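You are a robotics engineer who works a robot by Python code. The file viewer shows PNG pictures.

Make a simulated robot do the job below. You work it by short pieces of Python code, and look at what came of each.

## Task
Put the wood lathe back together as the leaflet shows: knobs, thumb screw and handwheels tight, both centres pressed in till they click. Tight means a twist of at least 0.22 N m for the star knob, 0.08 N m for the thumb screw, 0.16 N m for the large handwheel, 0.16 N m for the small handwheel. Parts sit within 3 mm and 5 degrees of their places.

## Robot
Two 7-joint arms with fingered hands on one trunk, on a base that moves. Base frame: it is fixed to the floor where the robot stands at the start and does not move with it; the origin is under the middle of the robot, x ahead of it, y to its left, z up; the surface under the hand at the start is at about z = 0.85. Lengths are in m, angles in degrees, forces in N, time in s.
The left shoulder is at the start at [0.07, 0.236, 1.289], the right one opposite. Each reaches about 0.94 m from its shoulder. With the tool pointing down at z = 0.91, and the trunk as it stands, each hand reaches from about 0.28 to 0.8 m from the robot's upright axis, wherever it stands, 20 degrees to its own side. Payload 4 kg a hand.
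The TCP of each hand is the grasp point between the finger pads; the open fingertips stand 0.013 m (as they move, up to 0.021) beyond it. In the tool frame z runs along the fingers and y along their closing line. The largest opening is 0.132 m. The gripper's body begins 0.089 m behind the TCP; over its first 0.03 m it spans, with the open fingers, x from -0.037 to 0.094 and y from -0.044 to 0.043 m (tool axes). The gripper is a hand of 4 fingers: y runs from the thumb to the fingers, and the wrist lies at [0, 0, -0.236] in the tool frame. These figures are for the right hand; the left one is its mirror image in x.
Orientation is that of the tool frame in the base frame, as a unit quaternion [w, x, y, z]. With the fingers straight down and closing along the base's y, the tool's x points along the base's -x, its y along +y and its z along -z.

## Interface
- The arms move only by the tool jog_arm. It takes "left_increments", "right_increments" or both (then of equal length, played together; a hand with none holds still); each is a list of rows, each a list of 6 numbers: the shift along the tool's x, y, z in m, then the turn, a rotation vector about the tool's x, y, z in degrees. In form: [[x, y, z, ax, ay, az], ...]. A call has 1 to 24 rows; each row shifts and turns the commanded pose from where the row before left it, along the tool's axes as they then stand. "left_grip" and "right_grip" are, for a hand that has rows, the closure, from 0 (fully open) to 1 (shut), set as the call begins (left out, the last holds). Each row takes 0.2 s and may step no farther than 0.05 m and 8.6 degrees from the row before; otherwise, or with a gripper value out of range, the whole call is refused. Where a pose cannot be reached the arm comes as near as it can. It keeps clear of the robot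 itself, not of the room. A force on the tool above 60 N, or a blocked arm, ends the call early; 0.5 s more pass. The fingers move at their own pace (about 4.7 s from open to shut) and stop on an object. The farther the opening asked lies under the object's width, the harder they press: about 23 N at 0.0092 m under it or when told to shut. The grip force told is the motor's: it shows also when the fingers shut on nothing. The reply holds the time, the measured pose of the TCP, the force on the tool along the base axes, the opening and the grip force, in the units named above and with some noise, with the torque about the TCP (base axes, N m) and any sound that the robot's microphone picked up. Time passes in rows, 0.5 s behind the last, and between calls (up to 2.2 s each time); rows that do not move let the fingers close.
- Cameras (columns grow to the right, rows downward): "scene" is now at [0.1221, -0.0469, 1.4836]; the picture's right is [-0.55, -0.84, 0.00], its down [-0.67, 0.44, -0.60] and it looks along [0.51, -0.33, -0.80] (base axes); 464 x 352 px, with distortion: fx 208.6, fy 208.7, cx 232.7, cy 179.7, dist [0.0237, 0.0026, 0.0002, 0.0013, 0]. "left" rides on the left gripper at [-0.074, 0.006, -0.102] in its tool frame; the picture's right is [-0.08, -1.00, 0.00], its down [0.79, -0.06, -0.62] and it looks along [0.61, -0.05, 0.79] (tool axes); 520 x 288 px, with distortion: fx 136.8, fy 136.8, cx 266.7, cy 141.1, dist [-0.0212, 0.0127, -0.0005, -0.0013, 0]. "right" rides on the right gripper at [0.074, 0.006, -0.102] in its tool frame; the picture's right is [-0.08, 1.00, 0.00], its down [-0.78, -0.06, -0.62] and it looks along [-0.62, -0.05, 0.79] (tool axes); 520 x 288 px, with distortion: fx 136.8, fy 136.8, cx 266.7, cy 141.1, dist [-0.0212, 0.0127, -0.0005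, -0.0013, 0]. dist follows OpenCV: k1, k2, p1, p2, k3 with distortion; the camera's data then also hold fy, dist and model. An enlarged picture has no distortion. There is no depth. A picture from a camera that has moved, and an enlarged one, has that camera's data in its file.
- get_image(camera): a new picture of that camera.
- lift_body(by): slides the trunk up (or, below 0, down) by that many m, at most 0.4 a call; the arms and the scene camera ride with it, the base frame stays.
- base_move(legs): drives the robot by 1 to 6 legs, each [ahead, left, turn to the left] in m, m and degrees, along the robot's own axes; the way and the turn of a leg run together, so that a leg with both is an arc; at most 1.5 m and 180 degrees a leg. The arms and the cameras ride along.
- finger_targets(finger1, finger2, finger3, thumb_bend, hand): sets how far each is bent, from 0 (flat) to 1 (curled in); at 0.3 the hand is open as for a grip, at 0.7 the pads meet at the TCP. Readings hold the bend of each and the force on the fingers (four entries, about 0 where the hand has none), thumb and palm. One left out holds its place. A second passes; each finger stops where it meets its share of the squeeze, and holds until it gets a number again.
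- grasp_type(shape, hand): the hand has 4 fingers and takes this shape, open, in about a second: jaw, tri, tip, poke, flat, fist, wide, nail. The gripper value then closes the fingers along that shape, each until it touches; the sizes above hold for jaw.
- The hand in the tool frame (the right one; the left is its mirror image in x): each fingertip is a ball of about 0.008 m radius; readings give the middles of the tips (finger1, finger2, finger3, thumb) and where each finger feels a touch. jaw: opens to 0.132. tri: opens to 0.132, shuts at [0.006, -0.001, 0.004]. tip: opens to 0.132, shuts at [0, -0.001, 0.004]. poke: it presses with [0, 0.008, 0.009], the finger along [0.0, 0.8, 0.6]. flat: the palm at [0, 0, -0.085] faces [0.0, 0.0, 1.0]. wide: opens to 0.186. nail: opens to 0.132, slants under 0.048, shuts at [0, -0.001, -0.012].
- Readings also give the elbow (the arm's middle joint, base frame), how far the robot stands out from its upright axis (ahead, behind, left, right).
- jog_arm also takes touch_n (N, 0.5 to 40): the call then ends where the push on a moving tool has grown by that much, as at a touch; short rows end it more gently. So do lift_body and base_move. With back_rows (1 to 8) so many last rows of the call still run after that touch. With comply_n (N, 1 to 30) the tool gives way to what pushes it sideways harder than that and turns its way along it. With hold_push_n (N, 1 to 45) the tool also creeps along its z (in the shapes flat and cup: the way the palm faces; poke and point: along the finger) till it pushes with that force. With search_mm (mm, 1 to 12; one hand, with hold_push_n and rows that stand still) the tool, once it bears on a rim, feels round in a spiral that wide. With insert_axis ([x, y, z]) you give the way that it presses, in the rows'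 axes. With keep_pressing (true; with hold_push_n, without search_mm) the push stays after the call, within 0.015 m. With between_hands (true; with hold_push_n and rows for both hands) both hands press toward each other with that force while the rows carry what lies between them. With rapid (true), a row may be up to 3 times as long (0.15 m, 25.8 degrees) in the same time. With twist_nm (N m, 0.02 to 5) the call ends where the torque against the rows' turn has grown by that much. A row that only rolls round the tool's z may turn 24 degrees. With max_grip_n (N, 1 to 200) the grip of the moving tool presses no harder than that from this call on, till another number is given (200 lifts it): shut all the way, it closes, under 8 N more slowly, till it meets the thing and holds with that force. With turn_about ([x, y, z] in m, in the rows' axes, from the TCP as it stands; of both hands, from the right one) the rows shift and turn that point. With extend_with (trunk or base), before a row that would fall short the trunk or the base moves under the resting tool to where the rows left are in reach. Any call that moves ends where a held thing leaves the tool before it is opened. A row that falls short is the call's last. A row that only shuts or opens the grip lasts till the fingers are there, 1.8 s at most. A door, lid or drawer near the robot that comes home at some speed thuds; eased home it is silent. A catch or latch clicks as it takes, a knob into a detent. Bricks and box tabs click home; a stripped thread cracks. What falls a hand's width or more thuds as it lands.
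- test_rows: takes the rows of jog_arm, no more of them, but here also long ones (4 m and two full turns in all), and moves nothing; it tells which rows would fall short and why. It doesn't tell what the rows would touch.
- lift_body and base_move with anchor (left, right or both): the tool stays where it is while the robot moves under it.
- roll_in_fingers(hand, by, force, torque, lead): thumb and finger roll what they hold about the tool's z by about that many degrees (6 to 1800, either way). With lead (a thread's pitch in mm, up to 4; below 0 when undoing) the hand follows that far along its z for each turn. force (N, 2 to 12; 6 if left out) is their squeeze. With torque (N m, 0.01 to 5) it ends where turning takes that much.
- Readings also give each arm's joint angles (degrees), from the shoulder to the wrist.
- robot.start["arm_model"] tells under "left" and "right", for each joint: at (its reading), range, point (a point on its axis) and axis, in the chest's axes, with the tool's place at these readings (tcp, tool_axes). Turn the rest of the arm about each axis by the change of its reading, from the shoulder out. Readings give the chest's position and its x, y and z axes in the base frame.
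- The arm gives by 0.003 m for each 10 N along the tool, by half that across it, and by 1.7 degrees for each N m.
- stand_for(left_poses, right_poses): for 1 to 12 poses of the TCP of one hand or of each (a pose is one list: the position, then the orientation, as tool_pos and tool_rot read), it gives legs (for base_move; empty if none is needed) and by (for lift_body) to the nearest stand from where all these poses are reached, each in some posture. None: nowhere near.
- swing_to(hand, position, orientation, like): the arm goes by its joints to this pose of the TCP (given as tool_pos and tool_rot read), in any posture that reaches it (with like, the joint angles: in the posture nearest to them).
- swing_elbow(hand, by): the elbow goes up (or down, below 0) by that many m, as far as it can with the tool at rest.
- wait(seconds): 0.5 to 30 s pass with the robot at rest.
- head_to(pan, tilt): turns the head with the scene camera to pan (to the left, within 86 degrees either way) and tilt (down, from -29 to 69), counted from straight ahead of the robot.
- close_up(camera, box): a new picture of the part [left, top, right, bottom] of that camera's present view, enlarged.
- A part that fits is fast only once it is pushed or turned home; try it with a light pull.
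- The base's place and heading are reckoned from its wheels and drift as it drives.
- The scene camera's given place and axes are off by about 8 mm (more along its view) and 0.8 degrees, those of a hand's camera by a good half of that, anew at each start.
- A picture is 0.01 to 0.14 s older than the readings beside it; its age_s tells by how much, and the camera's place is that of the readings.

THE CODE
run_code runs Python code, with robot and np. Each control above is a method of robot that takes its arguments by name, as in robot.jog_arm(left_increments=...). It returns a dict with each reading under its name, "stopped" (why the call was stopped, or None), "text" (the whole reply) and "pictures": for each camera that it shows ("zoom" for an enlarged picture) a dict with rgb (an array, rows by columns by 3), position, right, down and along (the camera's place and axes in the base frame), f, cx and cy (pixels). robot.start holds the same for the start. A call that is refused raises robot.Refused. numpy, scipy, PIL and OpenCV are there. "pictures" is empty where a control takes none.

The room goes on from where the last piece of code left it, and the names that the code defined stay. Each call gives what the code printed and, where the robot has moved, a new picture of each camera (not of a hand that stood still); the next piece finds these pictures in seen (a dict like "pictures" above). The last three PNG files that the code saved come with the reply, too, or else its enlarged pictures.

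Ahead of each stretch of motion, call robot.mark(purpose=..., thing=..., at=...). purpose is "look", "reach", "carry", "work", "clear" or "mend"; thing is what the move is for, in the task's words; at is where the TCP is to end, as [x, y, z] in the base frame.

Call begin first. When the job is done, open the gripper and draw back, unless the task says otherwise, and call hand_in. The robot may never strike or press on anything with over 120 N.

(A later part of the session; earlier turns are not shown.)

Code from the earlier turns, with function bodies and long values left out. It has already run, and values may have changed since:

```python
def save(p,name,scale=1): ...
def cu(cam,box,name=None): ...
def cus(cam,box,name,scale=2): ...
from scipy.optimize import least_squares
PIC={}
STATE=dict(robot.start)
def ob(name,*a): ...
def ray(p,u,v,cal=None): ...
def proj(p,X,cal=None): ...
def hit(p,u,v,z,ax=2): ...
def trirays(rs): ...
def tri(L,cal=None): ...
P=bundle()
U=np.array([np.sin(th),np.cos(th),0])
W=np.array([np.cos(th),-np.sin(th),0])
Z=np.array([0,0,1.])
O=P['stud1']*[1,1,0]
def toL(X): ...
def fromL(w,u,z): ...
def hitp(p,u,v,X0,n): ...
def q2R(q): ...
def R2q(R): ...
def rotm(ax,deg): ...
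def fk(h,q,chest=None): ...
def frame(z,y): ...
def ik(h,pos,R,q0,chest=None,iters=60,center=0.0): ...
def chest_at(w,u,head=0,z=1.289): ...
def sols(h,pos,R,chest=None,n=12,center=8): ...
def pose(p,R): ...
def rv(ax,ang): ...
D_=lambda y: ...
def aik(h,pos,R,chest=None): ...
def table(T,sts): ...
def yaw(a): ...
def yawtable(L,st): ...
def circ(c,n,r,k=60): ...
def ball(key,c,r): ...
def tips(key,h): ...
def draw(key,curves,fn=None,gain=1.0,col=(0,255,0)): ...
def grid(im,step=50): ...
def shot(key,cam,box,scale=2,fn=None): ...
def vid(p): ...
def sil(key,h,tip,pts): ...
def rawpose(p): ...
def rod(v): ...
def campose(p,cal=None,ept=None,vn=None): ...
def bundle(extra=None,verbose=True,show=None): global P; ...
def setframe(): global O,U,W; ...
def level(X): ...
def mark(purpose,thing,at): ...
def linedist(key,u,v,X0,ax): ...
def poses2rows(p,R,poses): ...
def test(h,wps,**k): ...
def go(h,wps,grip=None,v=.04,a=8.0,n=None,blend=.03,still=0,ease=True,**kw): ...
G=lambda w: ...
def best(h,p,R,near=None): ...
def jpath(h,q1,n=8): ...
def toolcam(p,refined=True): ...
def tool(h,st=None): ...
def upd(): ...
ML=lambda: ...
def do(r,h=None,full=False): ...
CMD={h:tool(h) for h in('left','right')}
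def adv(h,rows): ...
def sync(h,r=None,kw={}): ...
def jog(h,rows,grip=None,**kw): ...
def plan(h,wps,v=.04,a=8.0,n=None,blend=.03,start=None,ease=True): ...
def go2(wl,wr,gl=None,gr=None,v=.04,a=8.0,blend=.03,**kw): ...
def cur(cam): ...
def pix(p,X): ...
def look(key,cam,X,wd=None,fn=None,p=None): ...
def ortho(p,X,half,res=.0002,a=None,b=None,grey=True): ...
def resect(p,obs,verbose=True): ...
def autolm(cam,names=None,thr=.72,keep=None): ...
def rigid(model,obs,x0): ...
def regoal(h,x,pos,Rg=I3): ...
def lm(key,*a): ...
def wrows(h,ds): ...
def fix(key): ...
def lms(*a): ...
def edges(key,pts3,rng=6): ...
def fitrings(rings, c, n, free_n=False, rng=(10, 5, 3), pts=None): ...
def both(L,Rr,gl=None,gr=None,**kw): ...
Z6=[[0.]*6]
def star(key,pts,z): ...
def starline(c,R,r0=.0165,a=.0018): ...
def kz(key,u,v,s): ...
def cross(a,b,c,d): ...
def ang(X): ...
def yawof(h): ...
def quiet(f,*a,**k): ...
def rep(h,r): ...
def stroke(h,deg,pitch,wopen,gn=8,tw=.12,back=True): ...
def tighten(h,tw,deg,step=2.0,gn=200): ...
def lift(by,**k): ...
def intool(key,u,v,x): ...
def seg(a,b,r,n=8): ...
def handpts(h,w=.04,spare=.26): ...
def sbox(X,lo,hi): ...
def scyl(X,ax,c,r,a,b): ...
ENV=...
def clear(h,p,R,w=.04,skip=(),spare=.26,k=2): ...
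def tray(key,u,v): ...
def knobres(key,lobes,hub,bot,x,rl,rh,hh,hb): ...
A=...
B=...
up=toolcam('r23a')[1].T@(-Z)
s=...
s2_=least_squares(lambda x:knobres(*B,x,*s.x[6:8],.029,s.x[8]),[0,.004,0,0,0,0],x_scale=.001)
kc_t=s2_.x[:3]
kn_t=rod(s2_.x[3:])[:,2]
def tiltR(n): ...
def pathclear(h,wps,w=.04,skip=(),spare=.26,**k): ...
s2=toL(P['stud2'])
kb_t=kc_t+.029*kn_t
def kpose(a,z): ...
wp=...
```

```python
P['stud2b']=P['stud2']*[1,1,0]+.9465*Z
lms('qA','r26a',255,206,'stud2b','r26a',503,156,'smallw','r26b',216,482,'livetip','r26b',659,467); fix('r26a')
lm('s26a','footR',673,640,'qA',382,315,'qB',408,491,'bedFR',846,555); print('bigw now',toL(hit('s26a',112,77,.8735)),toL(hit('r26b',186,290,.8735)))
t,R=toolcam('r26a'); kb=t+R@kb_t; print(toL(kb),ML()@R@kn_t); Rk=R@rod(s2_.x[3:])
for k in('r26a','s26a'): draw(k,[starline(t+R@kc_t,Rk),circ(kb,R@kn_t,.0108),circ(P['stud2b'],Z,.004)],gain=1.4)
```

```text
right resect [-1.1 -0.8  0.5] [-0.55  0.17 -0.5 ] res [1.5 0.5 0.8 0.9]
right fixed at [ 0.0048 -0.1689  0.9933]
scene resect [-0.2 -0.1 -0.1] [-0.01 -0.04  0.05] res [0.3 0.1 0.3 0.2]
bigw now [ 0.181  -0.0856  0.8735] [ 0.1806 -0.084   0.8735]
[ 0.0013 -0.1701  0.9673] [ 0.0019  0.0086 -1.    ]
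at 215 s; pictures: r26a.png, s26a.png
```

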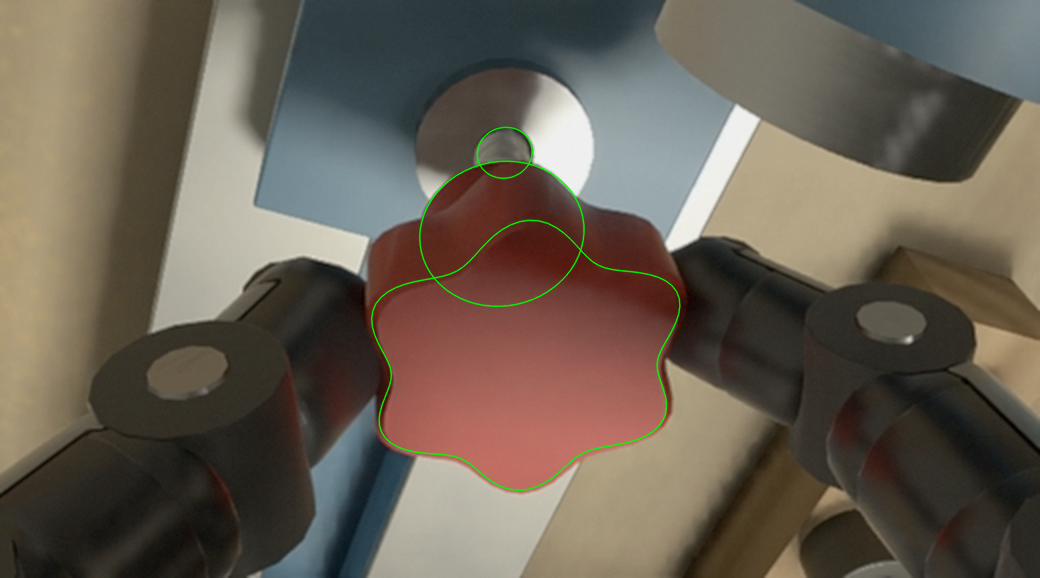

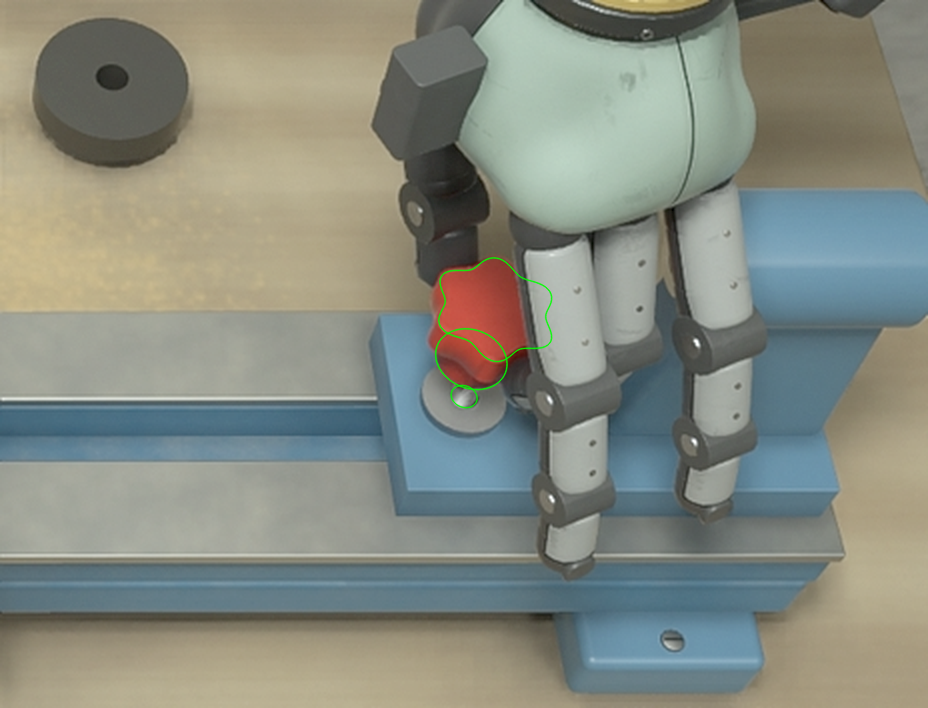

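```python
print(PIC['r26a']['position'],PIC['r26a']['along'],PIC['r26a']['age_s'])
look('r27a','right',P['stud2']+.025*Z,130); draw('r27a',[],gain=1.4); shot('r27b','right',[110,70,250,200]); shot('r27c','right',[205,140,345,230]); draw('r27c',[],gain=1.3)
print(PIC['r27a']['position'],PIC['r27a']['along'],PIC['r27a']['age_s'],PIC['r27a']['cx']-PIC['r26a']['cx'],PIC['r27a']['cy']-PIC['r26a']['cy'])
```

```text
[ 0.547  -0.5563  1.0955] [-0.1749  0.5926 -0.7863] 0.05
[ 0.547  -0.5563  1.0955] [-0.1749  0.5926 -0.7863] 0.05 -8.0 0.0
at 215 s; pictures: r27a.png, r27b.png, r27c.png
```

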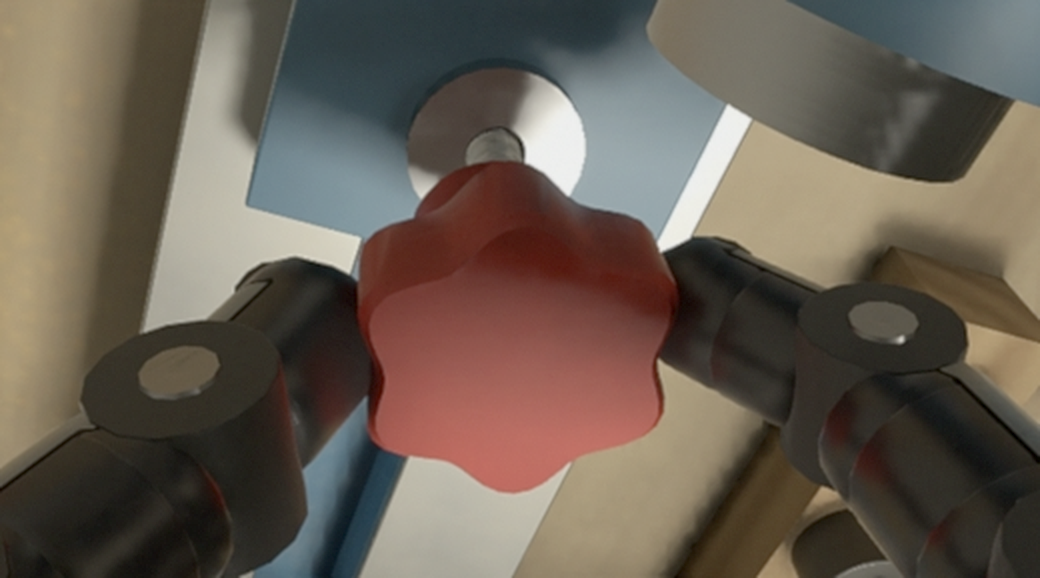

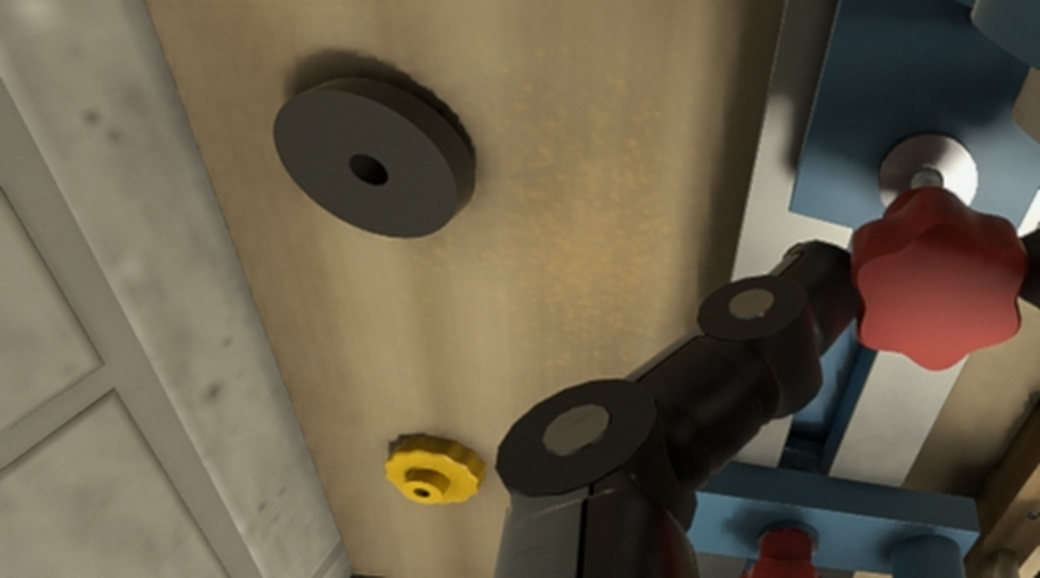

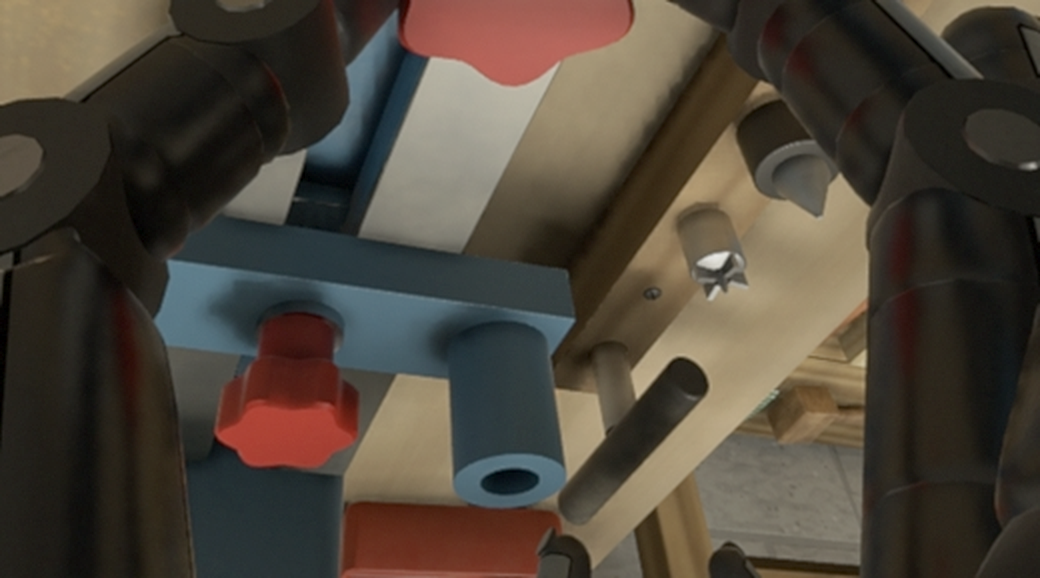

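```python
ob('smallw','r27b',422,492); ob('livetip','r27c',819,216); ob('rs1','r27c',652,294); ob('qA','r27a',246,206,'s26a',382,315,'l13b',464,279,'l17b',902,347); ob('bigw','r27b',368,170,'s26a',112,77,'l21b',125,438); ob('footR','s26a',673,640); ob('qB','s26a',408,491,'l21c',323,190)
ob('stud2','l13b',273,103,'l21c',195,340,'l17b',914,437); ob('footL','l13c',549,233,'l21b',683,238); ob('rs0','l13c',681,26); ob('smallw','l13c',241,439,'l21b',379,488); ob('wayFL','l13c',508,239,'l21b',634,259); ob('spin','l21b',638,538,'l17b',109,415); ob('rs1','l17b',453,464); ob('livetip','l17b',583,528)
ob('sock','l21b',355,149,'r27c',509,481)
def level(X): return np.array([X['footL'][2]-X['footR'][2],X['stud1'][2]-X['stud2'][2],X['bedFR'][2]-X['bedBR'][2],X['tA'][2]-X['tB'][2],X['peg1'][2]-X['peg2'][2]])/.0002
bundle(level,show=['stud1','stud2','qA','qB','sock','spin','quill','bigw'])
P['stud2b']=P['stud2']*[1,1,0]+.9465*Z; fix('r27a'); t,R=toolcam('r27a'); kb=t+R@kb_t; print(toL(kb),ML()@R@kn_t,'stud seen',toL(hit('r27a',494.5,156,.9465)))
```

```text
scene [ -4.8  -4.2 -16.8] [-0.13 -0.22 -0.06]
left [  4.6   4.4 -10.8] [ 0.44 -0.21 -0.05]
right [-4.2  1.   4.2] [ 0.49  0.43 -0.37]
tip r 0.008463695205103337 sil rms 0.0005675567771453287 cost 193.72221988291892 EPT {0: array([ 0.0014, -0.0038, -0.0041]), 1: array([0., 0., 0.])} O [ 0.5383 -0.3155  0.    ] th 5.5979908869345225
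('right', 1) [0.2 0.2 0.4] [0.08 0.08 0.01]
('right', 1) [ 1.  -0.5  0.5] [ 0.03 -0.    0.05]
('right', 1) [-0.4  0.2 -0.3] [-0.05 -0.01 -0.  ]
('right', 1) [1.3 0.5 0.6] [-0.07  0.06  0.03]
('scene', 1) [-0.4  0.2  0.2] [-0.01 -0.04  0.  ]
stud2 [-0.0001 -0.1727  0.9584] [0.7 0.2 0.4 0.6 0.  0.1 0.3 0.3 0.2 0.4 0.2 0.2 0.4]
stud1 [0.     0.     0.9585] [0.3 0.  0.1 0.4 0.2 0.4]
bedFR [-0.0446 -0.289   0.9241] [0.5 1.  0.3 0.6 0.3 0.4 0.8 0.1 0.3]
bigw [ 0.1817 -0.0858  0.8721] [0.4 0.2 0.5 0.2 0.3 0.1 0.2 0.2 0.2 0.2 0.4]
l2BL [-0.0483  0.2137  0.9496] [0.2 1.2 0.1]
l2TR [-0.0479  0.1459  0.9795] [0.2 1.  0.1]
spin [-0.0001  0.0963  1.0249] [0.  0.1 0.1 0. ]
wayFL [-0.0452  0.1289  0.9255] [0.  0.3 1.1 0.7 0.3 1.1 0.4 0.1 0.1]
qA [ 0.0323 -0.1521  0.942 ] [0.1 0.3 0.2 0.1 0.4 0.3 0.8]
qB [-0.0313 -0.1513  0.9426] [0.1 0.4 0.2 0.3 0.2 0.1]
quill [ 0.0001 -0.2152  1.025 ] [0. 0.]
sock [-0.0629 -0.0005  0.9825] [0. 0.]
right fixed at [ 0.0045 -0.1697  0.9939]
[ 0.001  -0.1712  0.9679] [ 0.0021 -0.0011 -1.    ] stud seen [-0.0004 -0.173   0.9465]
at 215 s; pictures: none, as the robot has not moved
```

```python
def turnrows(c,n,deg,step=8.0,pitch=0):
    k=int(np.ceil(abs(deg)/step)); n=np.asarray(n,float)/np.linalg.norm(n); c=np.asarray(c,float); d=deg/k
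    return [list(c-rotm(n,d)@c+n*pitch*d/360)+list(n*d)]*k
r=jog('right',wrows('right',[-.0013*W-.0017*U-.002*Z,-.002*Z]+[-.0015*Z]*10),touch_n=4)
print(toL(tool('right')[0]+tool('right')[1]@kb_t))
look('x1','right',P['stud2']+.02*Z,130); draw('x1',[],gain=1.4); look('x2','scene',P['stud2']+.01*Z)
```

```text
t 218.0 stopped: stopped in row 12 (right hand): the force on the tool changed by as much as was asked; the commanded pose now lies on the row's line, as far along as the tool got ['right_touch: [-, [-0.0008, 0.0221, 0.0071], -, [0.0017, -0.014, 0.0053]]', "right joints allow a turn about the tool's z of: [230.0, -130.0]", "stopped in row 12 (right hand): the force on the tool changed by as much as was asked; the commanded pose now lies on the row's line, as far along as the tool got"]
  right L [ 0.0028 -0.1699  0.9786] z [-0.051 -0.018 -0.999] y [-0.921 -0.385  0.054] F [ 0.5 -0.4  1.5] M [-0.02  0.05 -0.01] w 0.0199 g 16.1 [0.0, 20.5, 0.0, 0.1, 20.2, 0.0] q [ 100   31 -128   97  -59    7  -49]
[-0.0008 -0.1714  0.9525]
at 218 s; pictures: scene, right, x1.png, x2.png
```

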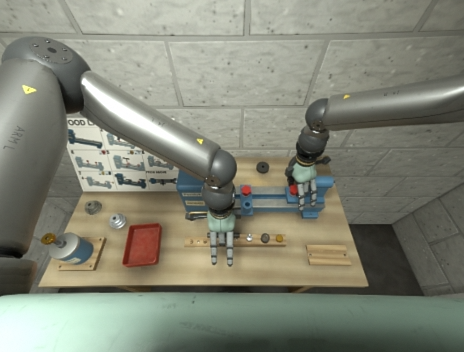

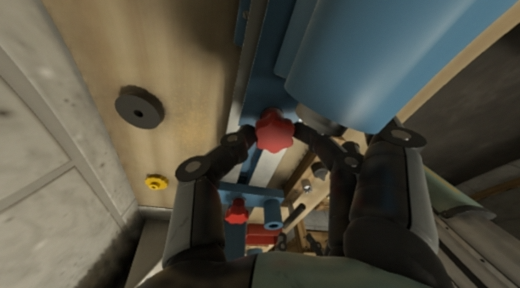

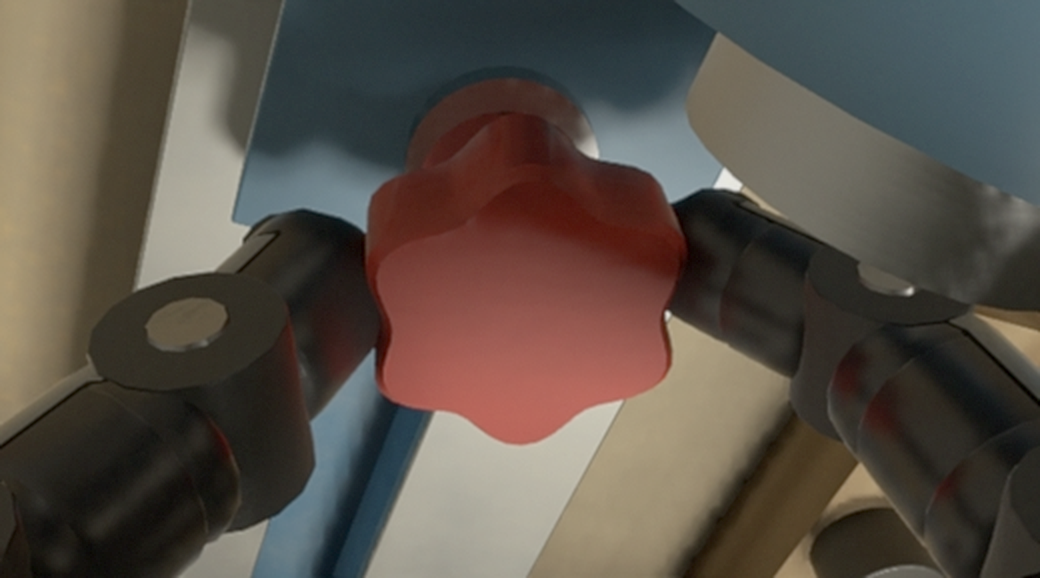

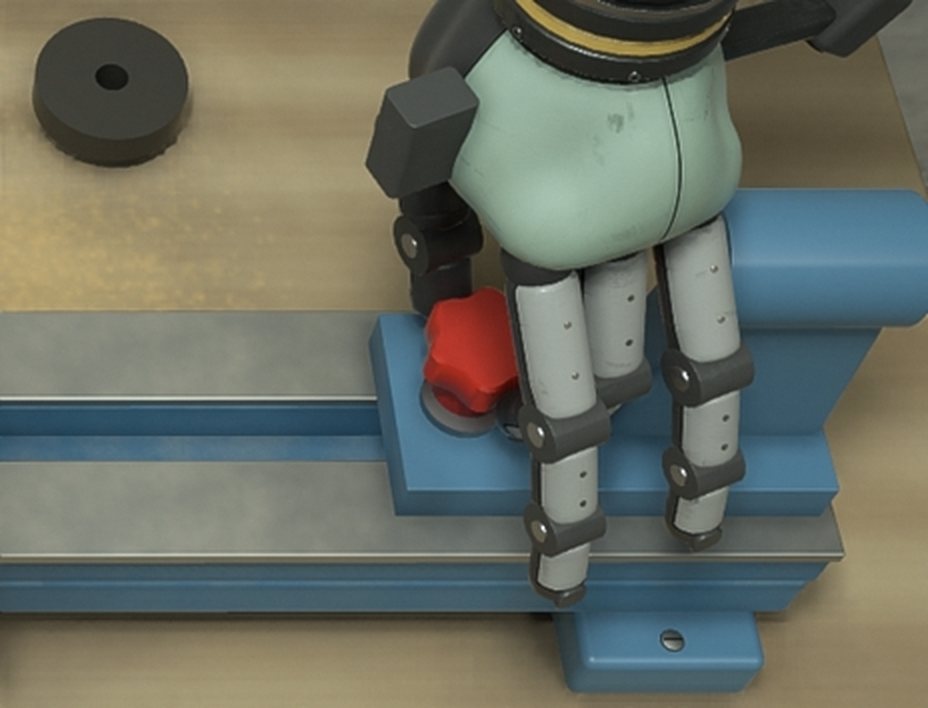

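```python
mark('work','star knob',fromL(s2[0],s2[1],.975))
jog('right',turnrows(kc_t,kn_t,64),hold_push_n=4)
R=yaw(203); jog('right',Z6+plan('right',[(fromL(s2[0],s2[1],.9815)+.0005*R[:,1],R)],a=8.4,ease=False)[0],grip=G(.045))
look('r28a','right',P['stud2']+.02*Z,130); draw('r28a',[],gain=1.4); shot('r28b','right',[110,70,345,235]); print(STATE['right_fingertips'])
```

```text
t 220.1 stopped: None ['right_touch: [-, [-0.001, 0.0215, 0.0073], -, [0.0011, -0.0142, 0.0052]]', "right joints allow a turn about the tool's z of: [170.0, -190.0]"]
  right L [ 0.0037 -0.1743  0.9784] z [-0.035  0.038 -0.999] y [-0.748  0.661  0.052] F [ 1.7 -2.3  2.3] M [0.03 0.04 0.02] w 0.0203 g 15.6 [0.0, 20.3, 0.0, 0.1, 22.3, 0.0] q [  92   38 -116   97  -65    2   10]
t 223.7 stopped: None ["right joints allow a turn about the tool's z of: [230.0, -130.0]"]
  right L [-0.0009 -0.1713  0.9797] z [ 0.006  0.002 -1.   ] y [-0.919 -0.395 -0.006] F [0.4 0.4 0. ] M [ 0.04 -0.04  0.  ] w 0.0462 g 0.1 [0.0, 0.1, 0.0, 0.0, 0.0, 0.0] q [  99   35 -125  101  -59    1  -49]
[[0.0231, 0.1037, -0.0119], [0.0003, 0.0306, 0.0039], [-0.0229, 0.1014, -0.0112], [0.0001, -0.032, 0.0034]]
at 224 s; pictures: scene, right, r28a.png, r28b.png
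```

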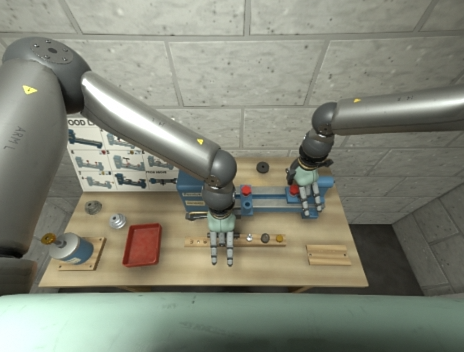

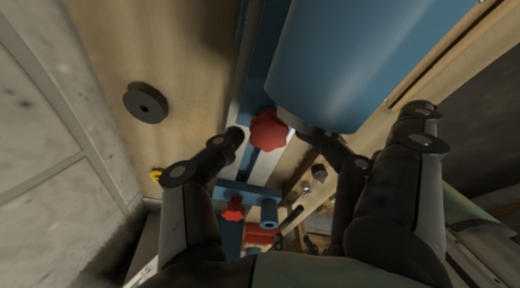

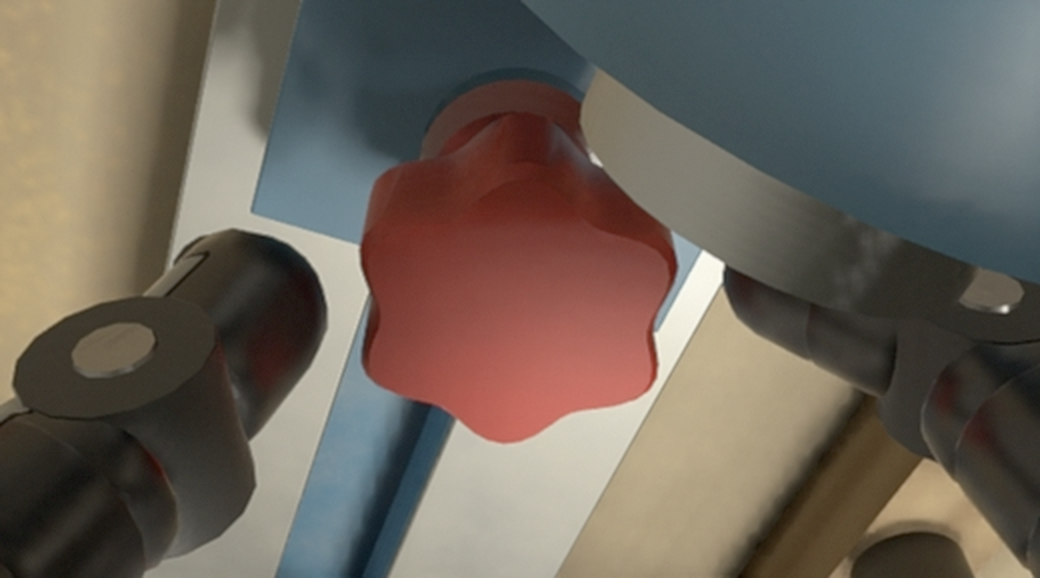

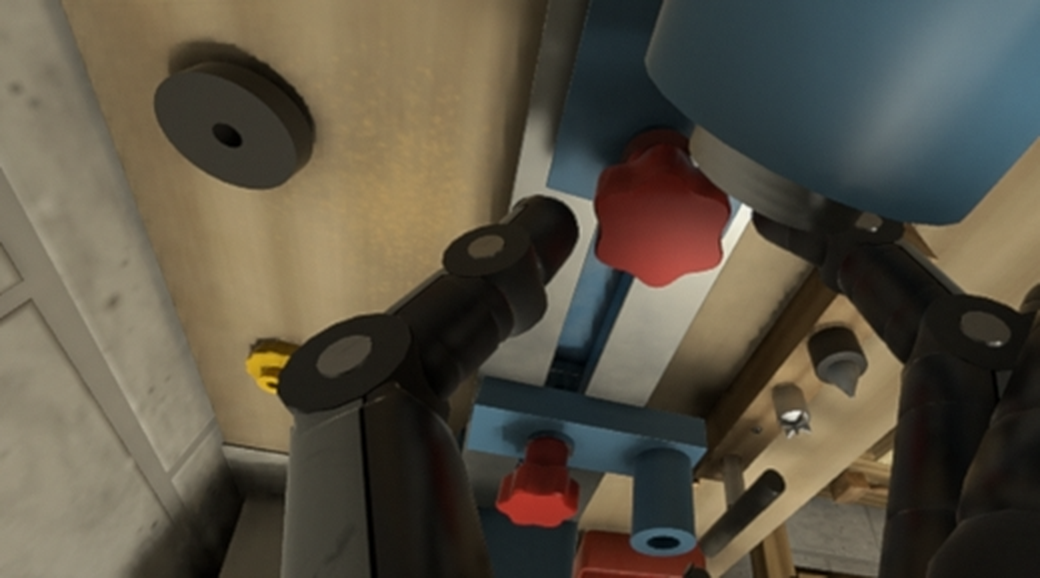

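```python
lms('qA','r28a',250,212,'bigw','r28b',227,135,'livetip','r28b',853,397,'rs1','r28b',756,430,'sock','r28b',662,542); fix('r28a')
kz('r28a',*cross((667,268),(377,373),(378,252),(647,392)),P['stud2'])
R=yaw(204); jog('right',plan('right',[(fromL(s2[0],s2[1],.9805)+.0005*R[:,1],R)])[0])
for i in range(8):
    r=stroke('right',70,.00125,.044,gn=9)
    if r['stopped']: break
look('r29a','right',P['stud2']+.02*Z,130); draw('r29a',[],gain=1.4); look('x2','scene',P['stud2']+.01*Z)
```

```text
right resect [ 1.3 -1.1 -0.2] [0.06 0.03 0.09] res [0.3 0.1 0.9 0.2 0.2]
right fixed at [-0.0018 -0.1727  0.9791]
knob top z 0.9816 miss 0.2
t 224.2 stopped: None ["right joints allow a turn about the tool's z of: [230.0, -130.0]"]
  right L [-0.0005 -0.1727  0.982 ] z [-0.003  0.003 -1.   ] y [-0.915 -0.402  0.001] F [ 0.3 -0.3 -0.8] M [ 0.02  0.   -0.02] w 0.0462 g 0.0 [0.0, 0.0, 0.0, 0.0, 0.0, 0.0] q [  99   35 -125  100  -59    2  -50]
226.5 L [ 0.0004 -0.1723  0.9811] Ftool [-0.   1.   0.5] Mz -0.01 w 0.0311 [0.0, 8.4, 0.0, 0.0, 7.3, 0.0] q7 16.8  []
231.0 L [-0.0008 -0.1728  0.9802] Ftool [ 0.9  3.9 -0.3] Mz -0.02 w 0.031 [0.1, 9.3, 0.0, 0.0, 6.9, 0.0] q7 16.4  []
235.6 L [ 0.0002 -0.1737  0.9796] Ftool [1.5 0.9 0.7] Mz -0.03 w 0.0312 [0.1, 7.8, 0.1, 0.0, 7.4, 0.1] q7 16.7  []
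240.1 L [ 0.0004 -0.173   0.9787] Ftool [0.6 0.6 0. ] Mz -0.03 w 0.0305 [0.0, 8.4, 0.0, 0.0, 8.0, 0.0] q7 16.6  []
244.7 L [-0.0001 -0.1734  0.9784] Ftool [ 1.7  1.9 -0.8] Mz -0.04 w 0.0291 [0.0, 9.5, 0.1, 0.0, 7.9, 0.0] q7 16.9  []
249.6 L [-0.0012 -0.1739  0.9781] Ftool [0.7 1.2 0.2] Mz -0.02 w 0.0294 [0.1, 9.2, 0.0, 0.0, 8.5, 0.0] q7 16.5  []
254.4 L [ 0.0019 -0.1732  0.9777] Ftool [ 1.1 -0.4  0.4] Mz -0.04 w 0.0325 [0.0, 7.9, 0.1, 0.1, 7.9, 0.0] q7 16.3  []
259.0 L [-0.0002 -0.173   0.9768] Ftool [ 0.7  0.2 -0.1] Mz -0.02 w 0.0306 [0.0, 8.4, 0.0, 0.0, 7.9, 0.0] q7 15.4  []
at 261 s; pictures: scene, r29a.png, x2.png
```

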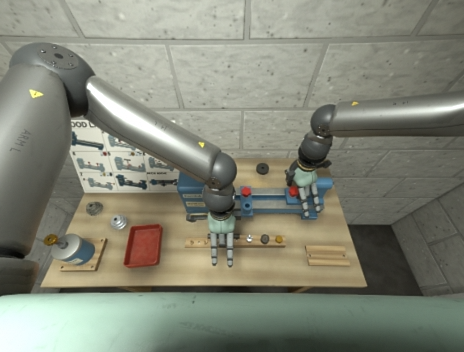

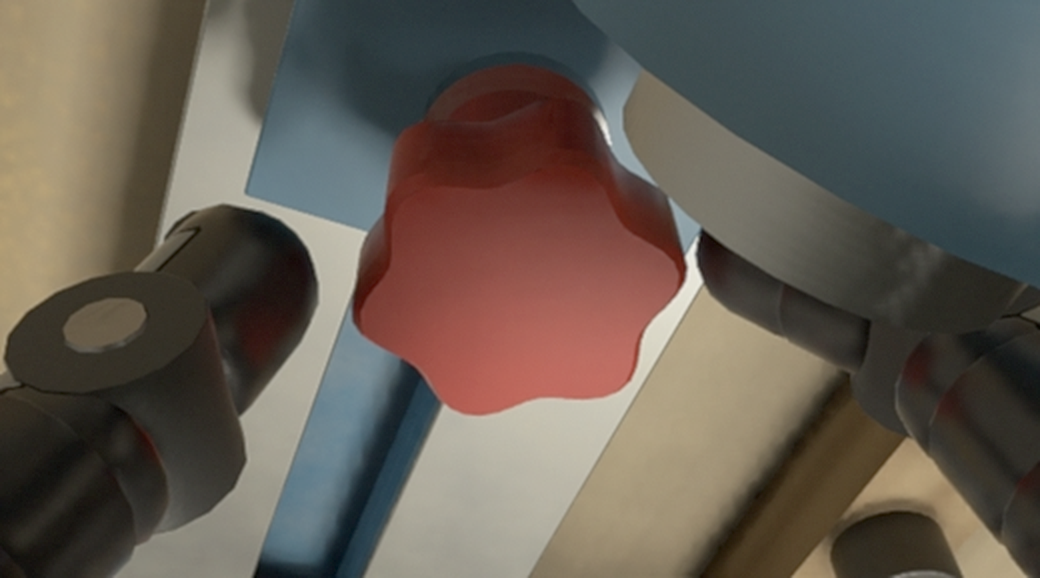

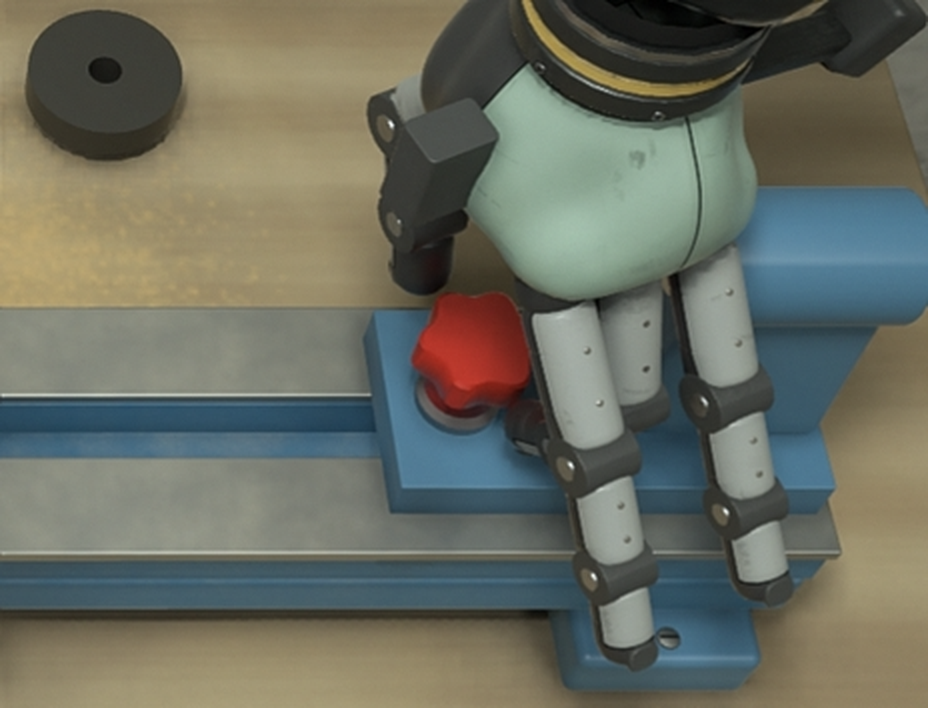

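```python
def stroke(h,deg,pitch,wopen,gn=8,tw=.12,back=True,step=24):
    n=int(np.ceil(deg/step)); m=int(np.ceil(deg/24))
    r=quiet(jog,h,Z6+[[0,0,pitch*deg/360/n,0,0,deg/n]]*n,grip=1,max_grip_n=gn,twist_nm=tw); rep(h,r)
    if r['stopped'] or not back: return r
    r2=quiet(jog,h,Z6+[[0,0,0,0,0,-deg/m]]*m,grip=G(wopen))
    if r2['stopped']: rep(h,r2); return r2
    return r
for i in range(17):
    r=stroke('right',70,.0008,.044,gn=9,step=18 if i<12 else 9)
    if r['stopped']: break
print(yawof('right'))
look('r29a','right',P['stud2']+.02*Z,130); draw('r29a',[],gain=1.4); look('x2','scene',P['stud2']+.01*Z)
```

```text
263.5 L [ 0.001  -0.1717  0.9775] Ftool [0.  0.8 0.3] Mz -0.03 w 0.0308 [0.0, 8.8, 0.2, 0.1, 7.4, 0.1] q7 15.1  []
268.1 L [-0.0001 -0.1724  0.9777] Ftool [ 2.6  2.3 -0.4] Mz -0.03 w 0.0316 [0.0, 9.8, 0.0, 0.1, 7.0, 0.0] q7 15.0  []
272.7 L [-0.0001 -0.1726  0.9776] Ftool [2.5 1.7 0.2] Mz -0.04 w 0.0305 [0.0, 9.6, 0.1, 0.1, 7.4, 0.1] q7 15.6  []
277.2 L [ 0.0001 -0.1734  0.9764] Ftool [ 1.5  1.6 -1. ] Mz -0.04 w 0.0307 [0.0, 8.7, 0.0, 0.0, 7.0, 0.1] q7 15.2  []
282.1 L [ 0.0007 -0.1727  0.978 ] Ftool [-1.8  1.6 -0.4] Mz -0.06 w 0.0321 [0.0, 9.2, 0.0, 0.1, 6.7, 0.1] q7 15.7  []
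286.5 L [-0.001  -0.1723  0.9763] Ftool [-0.7  1.7 -0.6] Mz -0.02 w 0.0309 [0.0, 9.4, 0.1, 0.0, 7.7, 0.0] q7 15.3  []
290.9 L [ 0.0006 -0.1741  0.9776] Ftool [-0.6  1.9 -0.9] Mz -0.05 w 0.0295 [0.0, 9.0, 0.1, 0.0, 7.0, 0.0] q7 14.8  []
295.1 L [-0.0006 -0.173   0.9775] Ftool [-0.9  2.1  0.2] Mz -0.06 w 0.0315 [0.1, 8.4, 0.1, 0.0, 6.4, 0.0] q7 15.5  []
299.6 L [-0.001  -0.1728  0.9761] Ftool [ 0.1  0.6 -0.4] Mz -0.02 w 0.0315 [0.0, 7.8, 0.1, 0.1, 7.0, 0.0] q7 15.2  []
303.9 L [-0.     -0.1727  0.9758] Ftool [-1.4  2.3 -0.6] Mz -0.03 w 0.0301 [0.1, 9.2, 0.1, 0.1, 7.2, 0.0] q7 15.2  []
308.3 L [-0.0001 -0.1735  0.9753] Ftool [-0.6  1.1  0.6] Mz -0.0 w 0.031 [0.1, 8.5, 0.0, 0.0, 7.2, 0.1] q7 15.3  []
312.9 L [-0.0012 -0.1735  0.977 ] Ftool [0.2 2.6 0.1] Mz -0.06 w 0.0321 [0.0, 9.2, 0.1, 0.0, 7.0, 0.1] q7 15.0  []
318.0 L [ 0.0006 -0.1733  0.9762] Ftool [ 0.4  0.4 -0.7] Mz -0.07 w 0.0312 [0.0, 8.1, 0.0, 0.1, 7.6, 0.0] q7 -1.3 stopped in row 8 (right hand): the torque grew by the amount asked; th []
150.62605473745614
at 318 s; pictures: scene, right, r29a.png, x2.png
```

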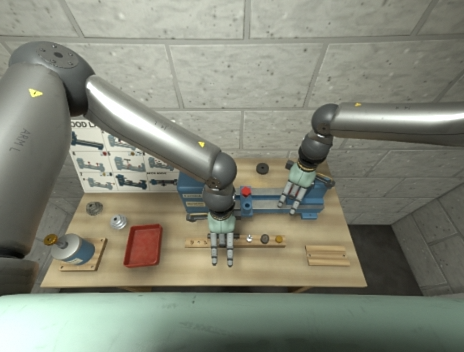

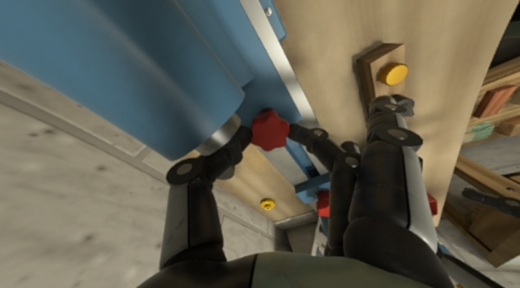

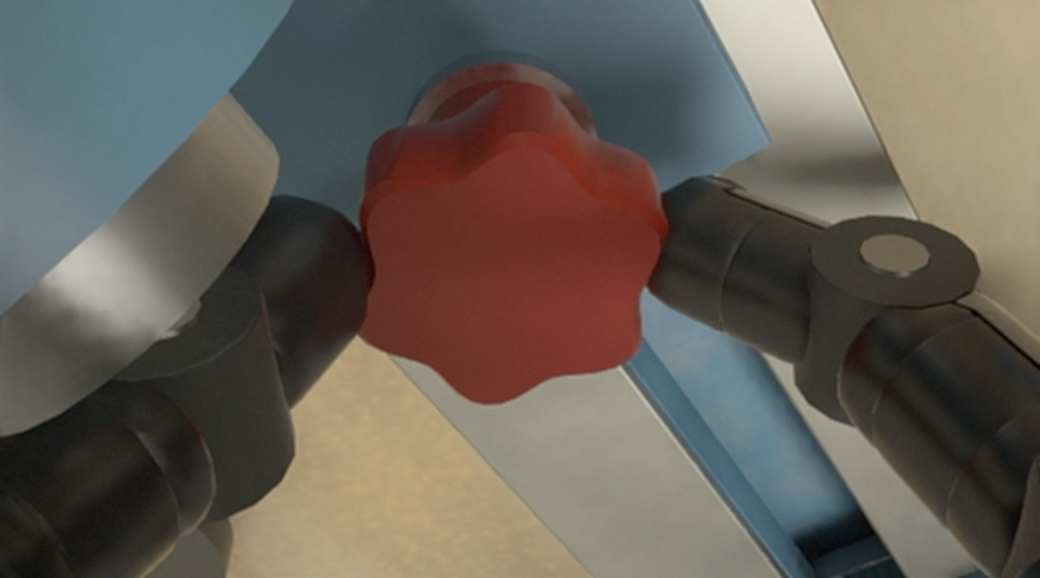

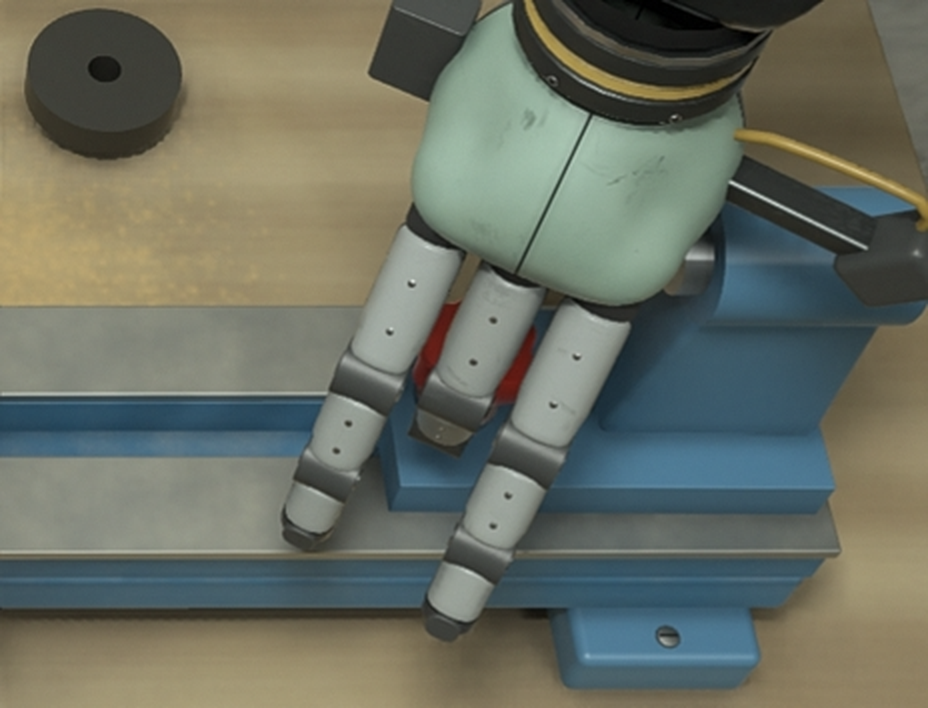

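```python
r=tighten('right',.29,20)
print(yawof('right'))
look('r30a','right',P['stud2']+.02*Z,130); draw('r30a',[],gain=1.4); shot('l30a','left',[190,0,400,190]); 
```

```text
t 322.4 stopped: None ['right_touch: [-, [-0.0015, 0.0167, 0.0042], -, [0.0009, -0.0173, 0.0027]]', "right joints allow a turn about the tool's z of: [160.0, -200.0]"]
  right L [-0.0005 -0.1734  0.9772] z [-0.008  0.001 -1.   ] y [-0.658  0.753  0.006] F [ 2.  -1.5  0.5] M [0.01 0.04 0.34] w 0.0302 g 23.0 [0.1, 21.0, 0.0, 0.0, 23.5, 0.0] q [  88   38 -110   98  -69   -4   18]
322.4 L [-0.0005 -0.1734  0.9772] Ftool [-0.5 -2.4 -0.5] Mz -0.34 w 0.0302 [0.1, 21.0, 0.0, 0.0, 23.5, 0.0] q7 17.5  []
130.62548135176147
at 322 s; pictures: scene, right, r30a.png, l30a.png
```

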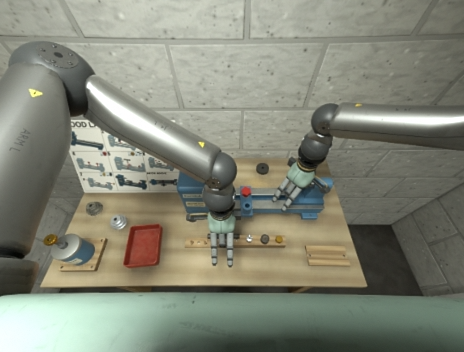

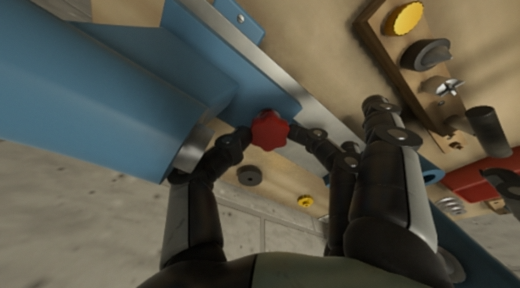

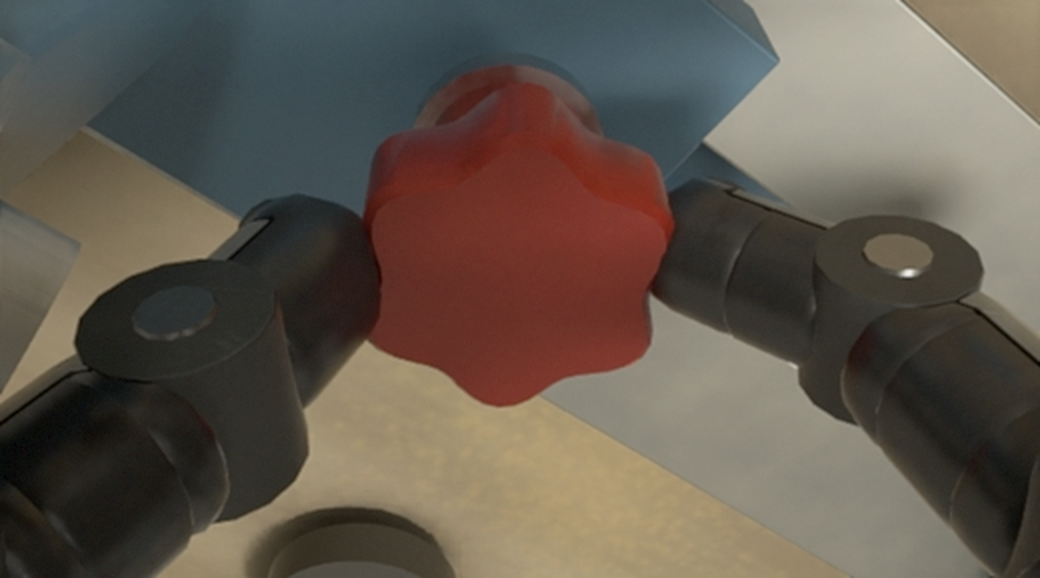

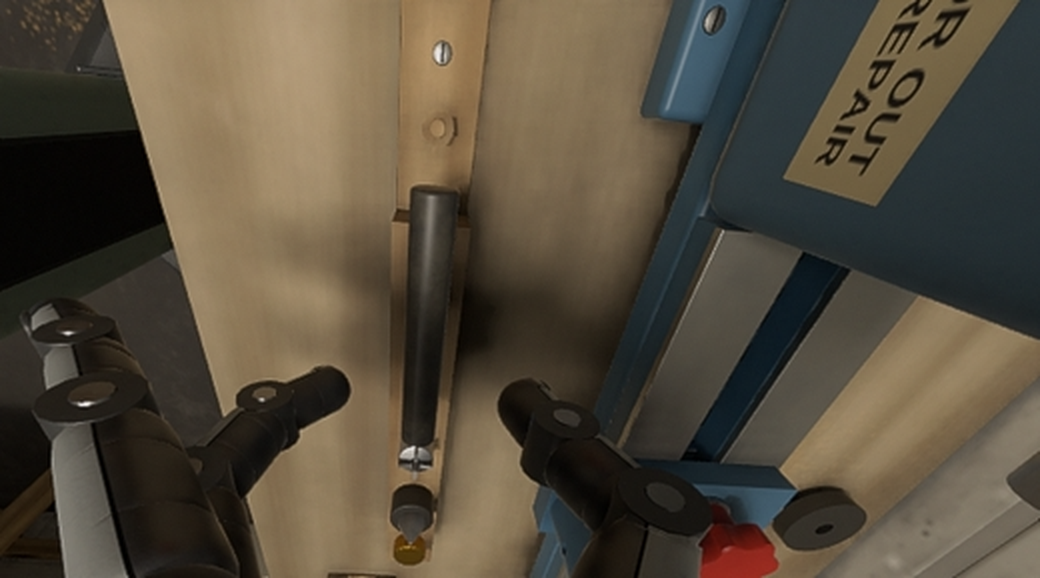

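```python
ob('spurtip','r4b',233,208,'s1b',205,238); 
for k,uv in(('r2b',(333,548)),): pass
print('spur tip',toL(hitp('r4b',233,208,fromL(0,-.0148,0),U)),'blade',toL(hitp('r4b',221,138,fromL(0,-.0148,0),U)))
c_,_=fitrings([('r4b',0,.0095)],fromL(-.15,-.0148,.904),Z); 
ENV['knob2']=lambda X:scyl(X,2,(0,-.1727),.02,.946,.976); ENV['rest']=lambda X:scyl(X,1,(-.063,1.01),.008,-.056,.055)
def rollW(r): return frame(W,U*np.cos(np.radians(r))+Z*np.sin(np.radians(r)))
for h in('left','right'):
    for r in range(-60,241,30):
        p=fromL(-.1,0,.9685); q,m,e=aik(h,p,rollW(r)); k=np.where(q[:,1]<85)[0]
        print(h,r,clear(h,p,rollW(r),.034,skip=['socket','banjo'],k=1),clear(h,p,rollW(r),.034,skip=['socket','banjo','spur'],k=1),q[k[0]].round(0) if len(k) else None,m[k[0]].round(0) if len(k) else None)
look('x1','right',fromL(-.15,-.05,.9),150)
draw('r1b',[circ(fromL(-.15,-.0148,z),Z,.0095) for z in(.884,.904)]+[circ(fromL(-.15,-.0648,z),Z,.0145) for z in(.884,.904)]+[circ(fromL(-.15,-.1148,z),Z,.012) for z in(.888,.898)]+[fromL(-.15,-.0148,.914)],fn='x2.png')
draw('r2b',[circ(fromL(-.15,-.0648,z),Z,.0145) for z in(.884,.904)]+[circ(fromL(-.15,-.1148,z),Z,.012) for z in(.888,.898)],fn='x3.png')
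```

```text
spur tip [-0.1498 -0.0148  0.9258] blade [-0.1407 -0.0148  0.9218]
centre [-0.1498 -0.0162  0.9025] n [-0. -0.  1.] med res 0.067 71
left -60 [(-9, 'rack')] [(-9, 'rack')] [-19.  -3. -57.  85.  58.  22. 152.] 20.0
left -30 [(11, 'rack')] [(11, 'rack')] [-16.  -2. -61.  84.  62.  19. 124.] 21.0
left 0 [(29, 'rest')] [(29, 'rest')] [-16.  -2. -61.  84.  62.  19.  94.] 21.0
left 30 [(13, 'live')] [(13, 'live')] [-16.  -2. -61.  84.  62.  19.  64.] 21.0
left 60 [(-2, 'spur')] [(20, 'live')] [-16.  -2. -61.  84.  62.  19.  34.] 21.0
left 90 [(-6, 'spur')] [(19, 'rest')] [-16.  -2. -61.  84.  62.  19.   4.] 21.0
left 120 [(18, 'spur')] [(20, 'rest')] [-16.  -2. -61.  84.  62.  19. -26.] 21.0
left 150 [(21, 'rest')] [(21, 'rest')] [-16.  -2. -61.  84.  62.  19. -56.] 21.0
left 180 [(10, 'live')] [(10, 'live')] [-16.  -2. -61.  84.  62.  19. -86.] 21.0
left 210 [(-6, 'live')] [(-6, 'live')] [ -16.   -2.  -61.   84.   62.   19. -116.] 21.0
left 240 [(-19, 'spur')] [(-9, 'rack')] [ -16.   -2.  -61.   84.   62.   19. -146.] 21.0
right -60 [(-9, 'rack')] [(-9, 'rack')] [ -20.   10.  -55.   95.   57.   17. -145.] 27.0
right -30 [(11, 'rack')] [(11, 'rack')] [ -23.    8.  -52.   96.   53.   19. -116.] 31.0
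right 0 [(18, 'table')] [(18, 'table')] [-23.   8. -52.  96.  53.  19. -86.] 31.0
right 30 [(13, 'live')] [(13, 'live')] [-23.   8. -52.  96.  53.  19. -56.] 31.0
right 60 [(-2, 'spur')] [(20, 'live')] [-23.   8. -52.  96.  53.  19. -26.] 31.0
right 90 [(-6, 'spur')] [(19, 'rest')] [-23.   8. -52.  96.  53.  19.   4.] 31.0
right 120 [(18, 'spur')] [(20, 'rest')] [-23.   8. -52.  96.  53.  19.  34.] 31.0
right 150 [(21, 'rest')] [(21, 'rest')] [-23.   8. -52.  96.  53.  19.  64.] 31.0
right 180 [(10, 'live')] [(10, 'live')] [-23.   8. -52.  96.  53.  19.  94.] 31.0
right 210 [(-6, 'live')] [(-6, 'live')] [-23.   8. -52.  96.  53.  19. 124.] 31.0
right 240 [(-19, 'spur')] [(-9, 'rack')] [-30.   2. -41.  98.  39.  24. 147.] 25.0
at 322 s; pictures: x1.png, x2.png, x3.png
```

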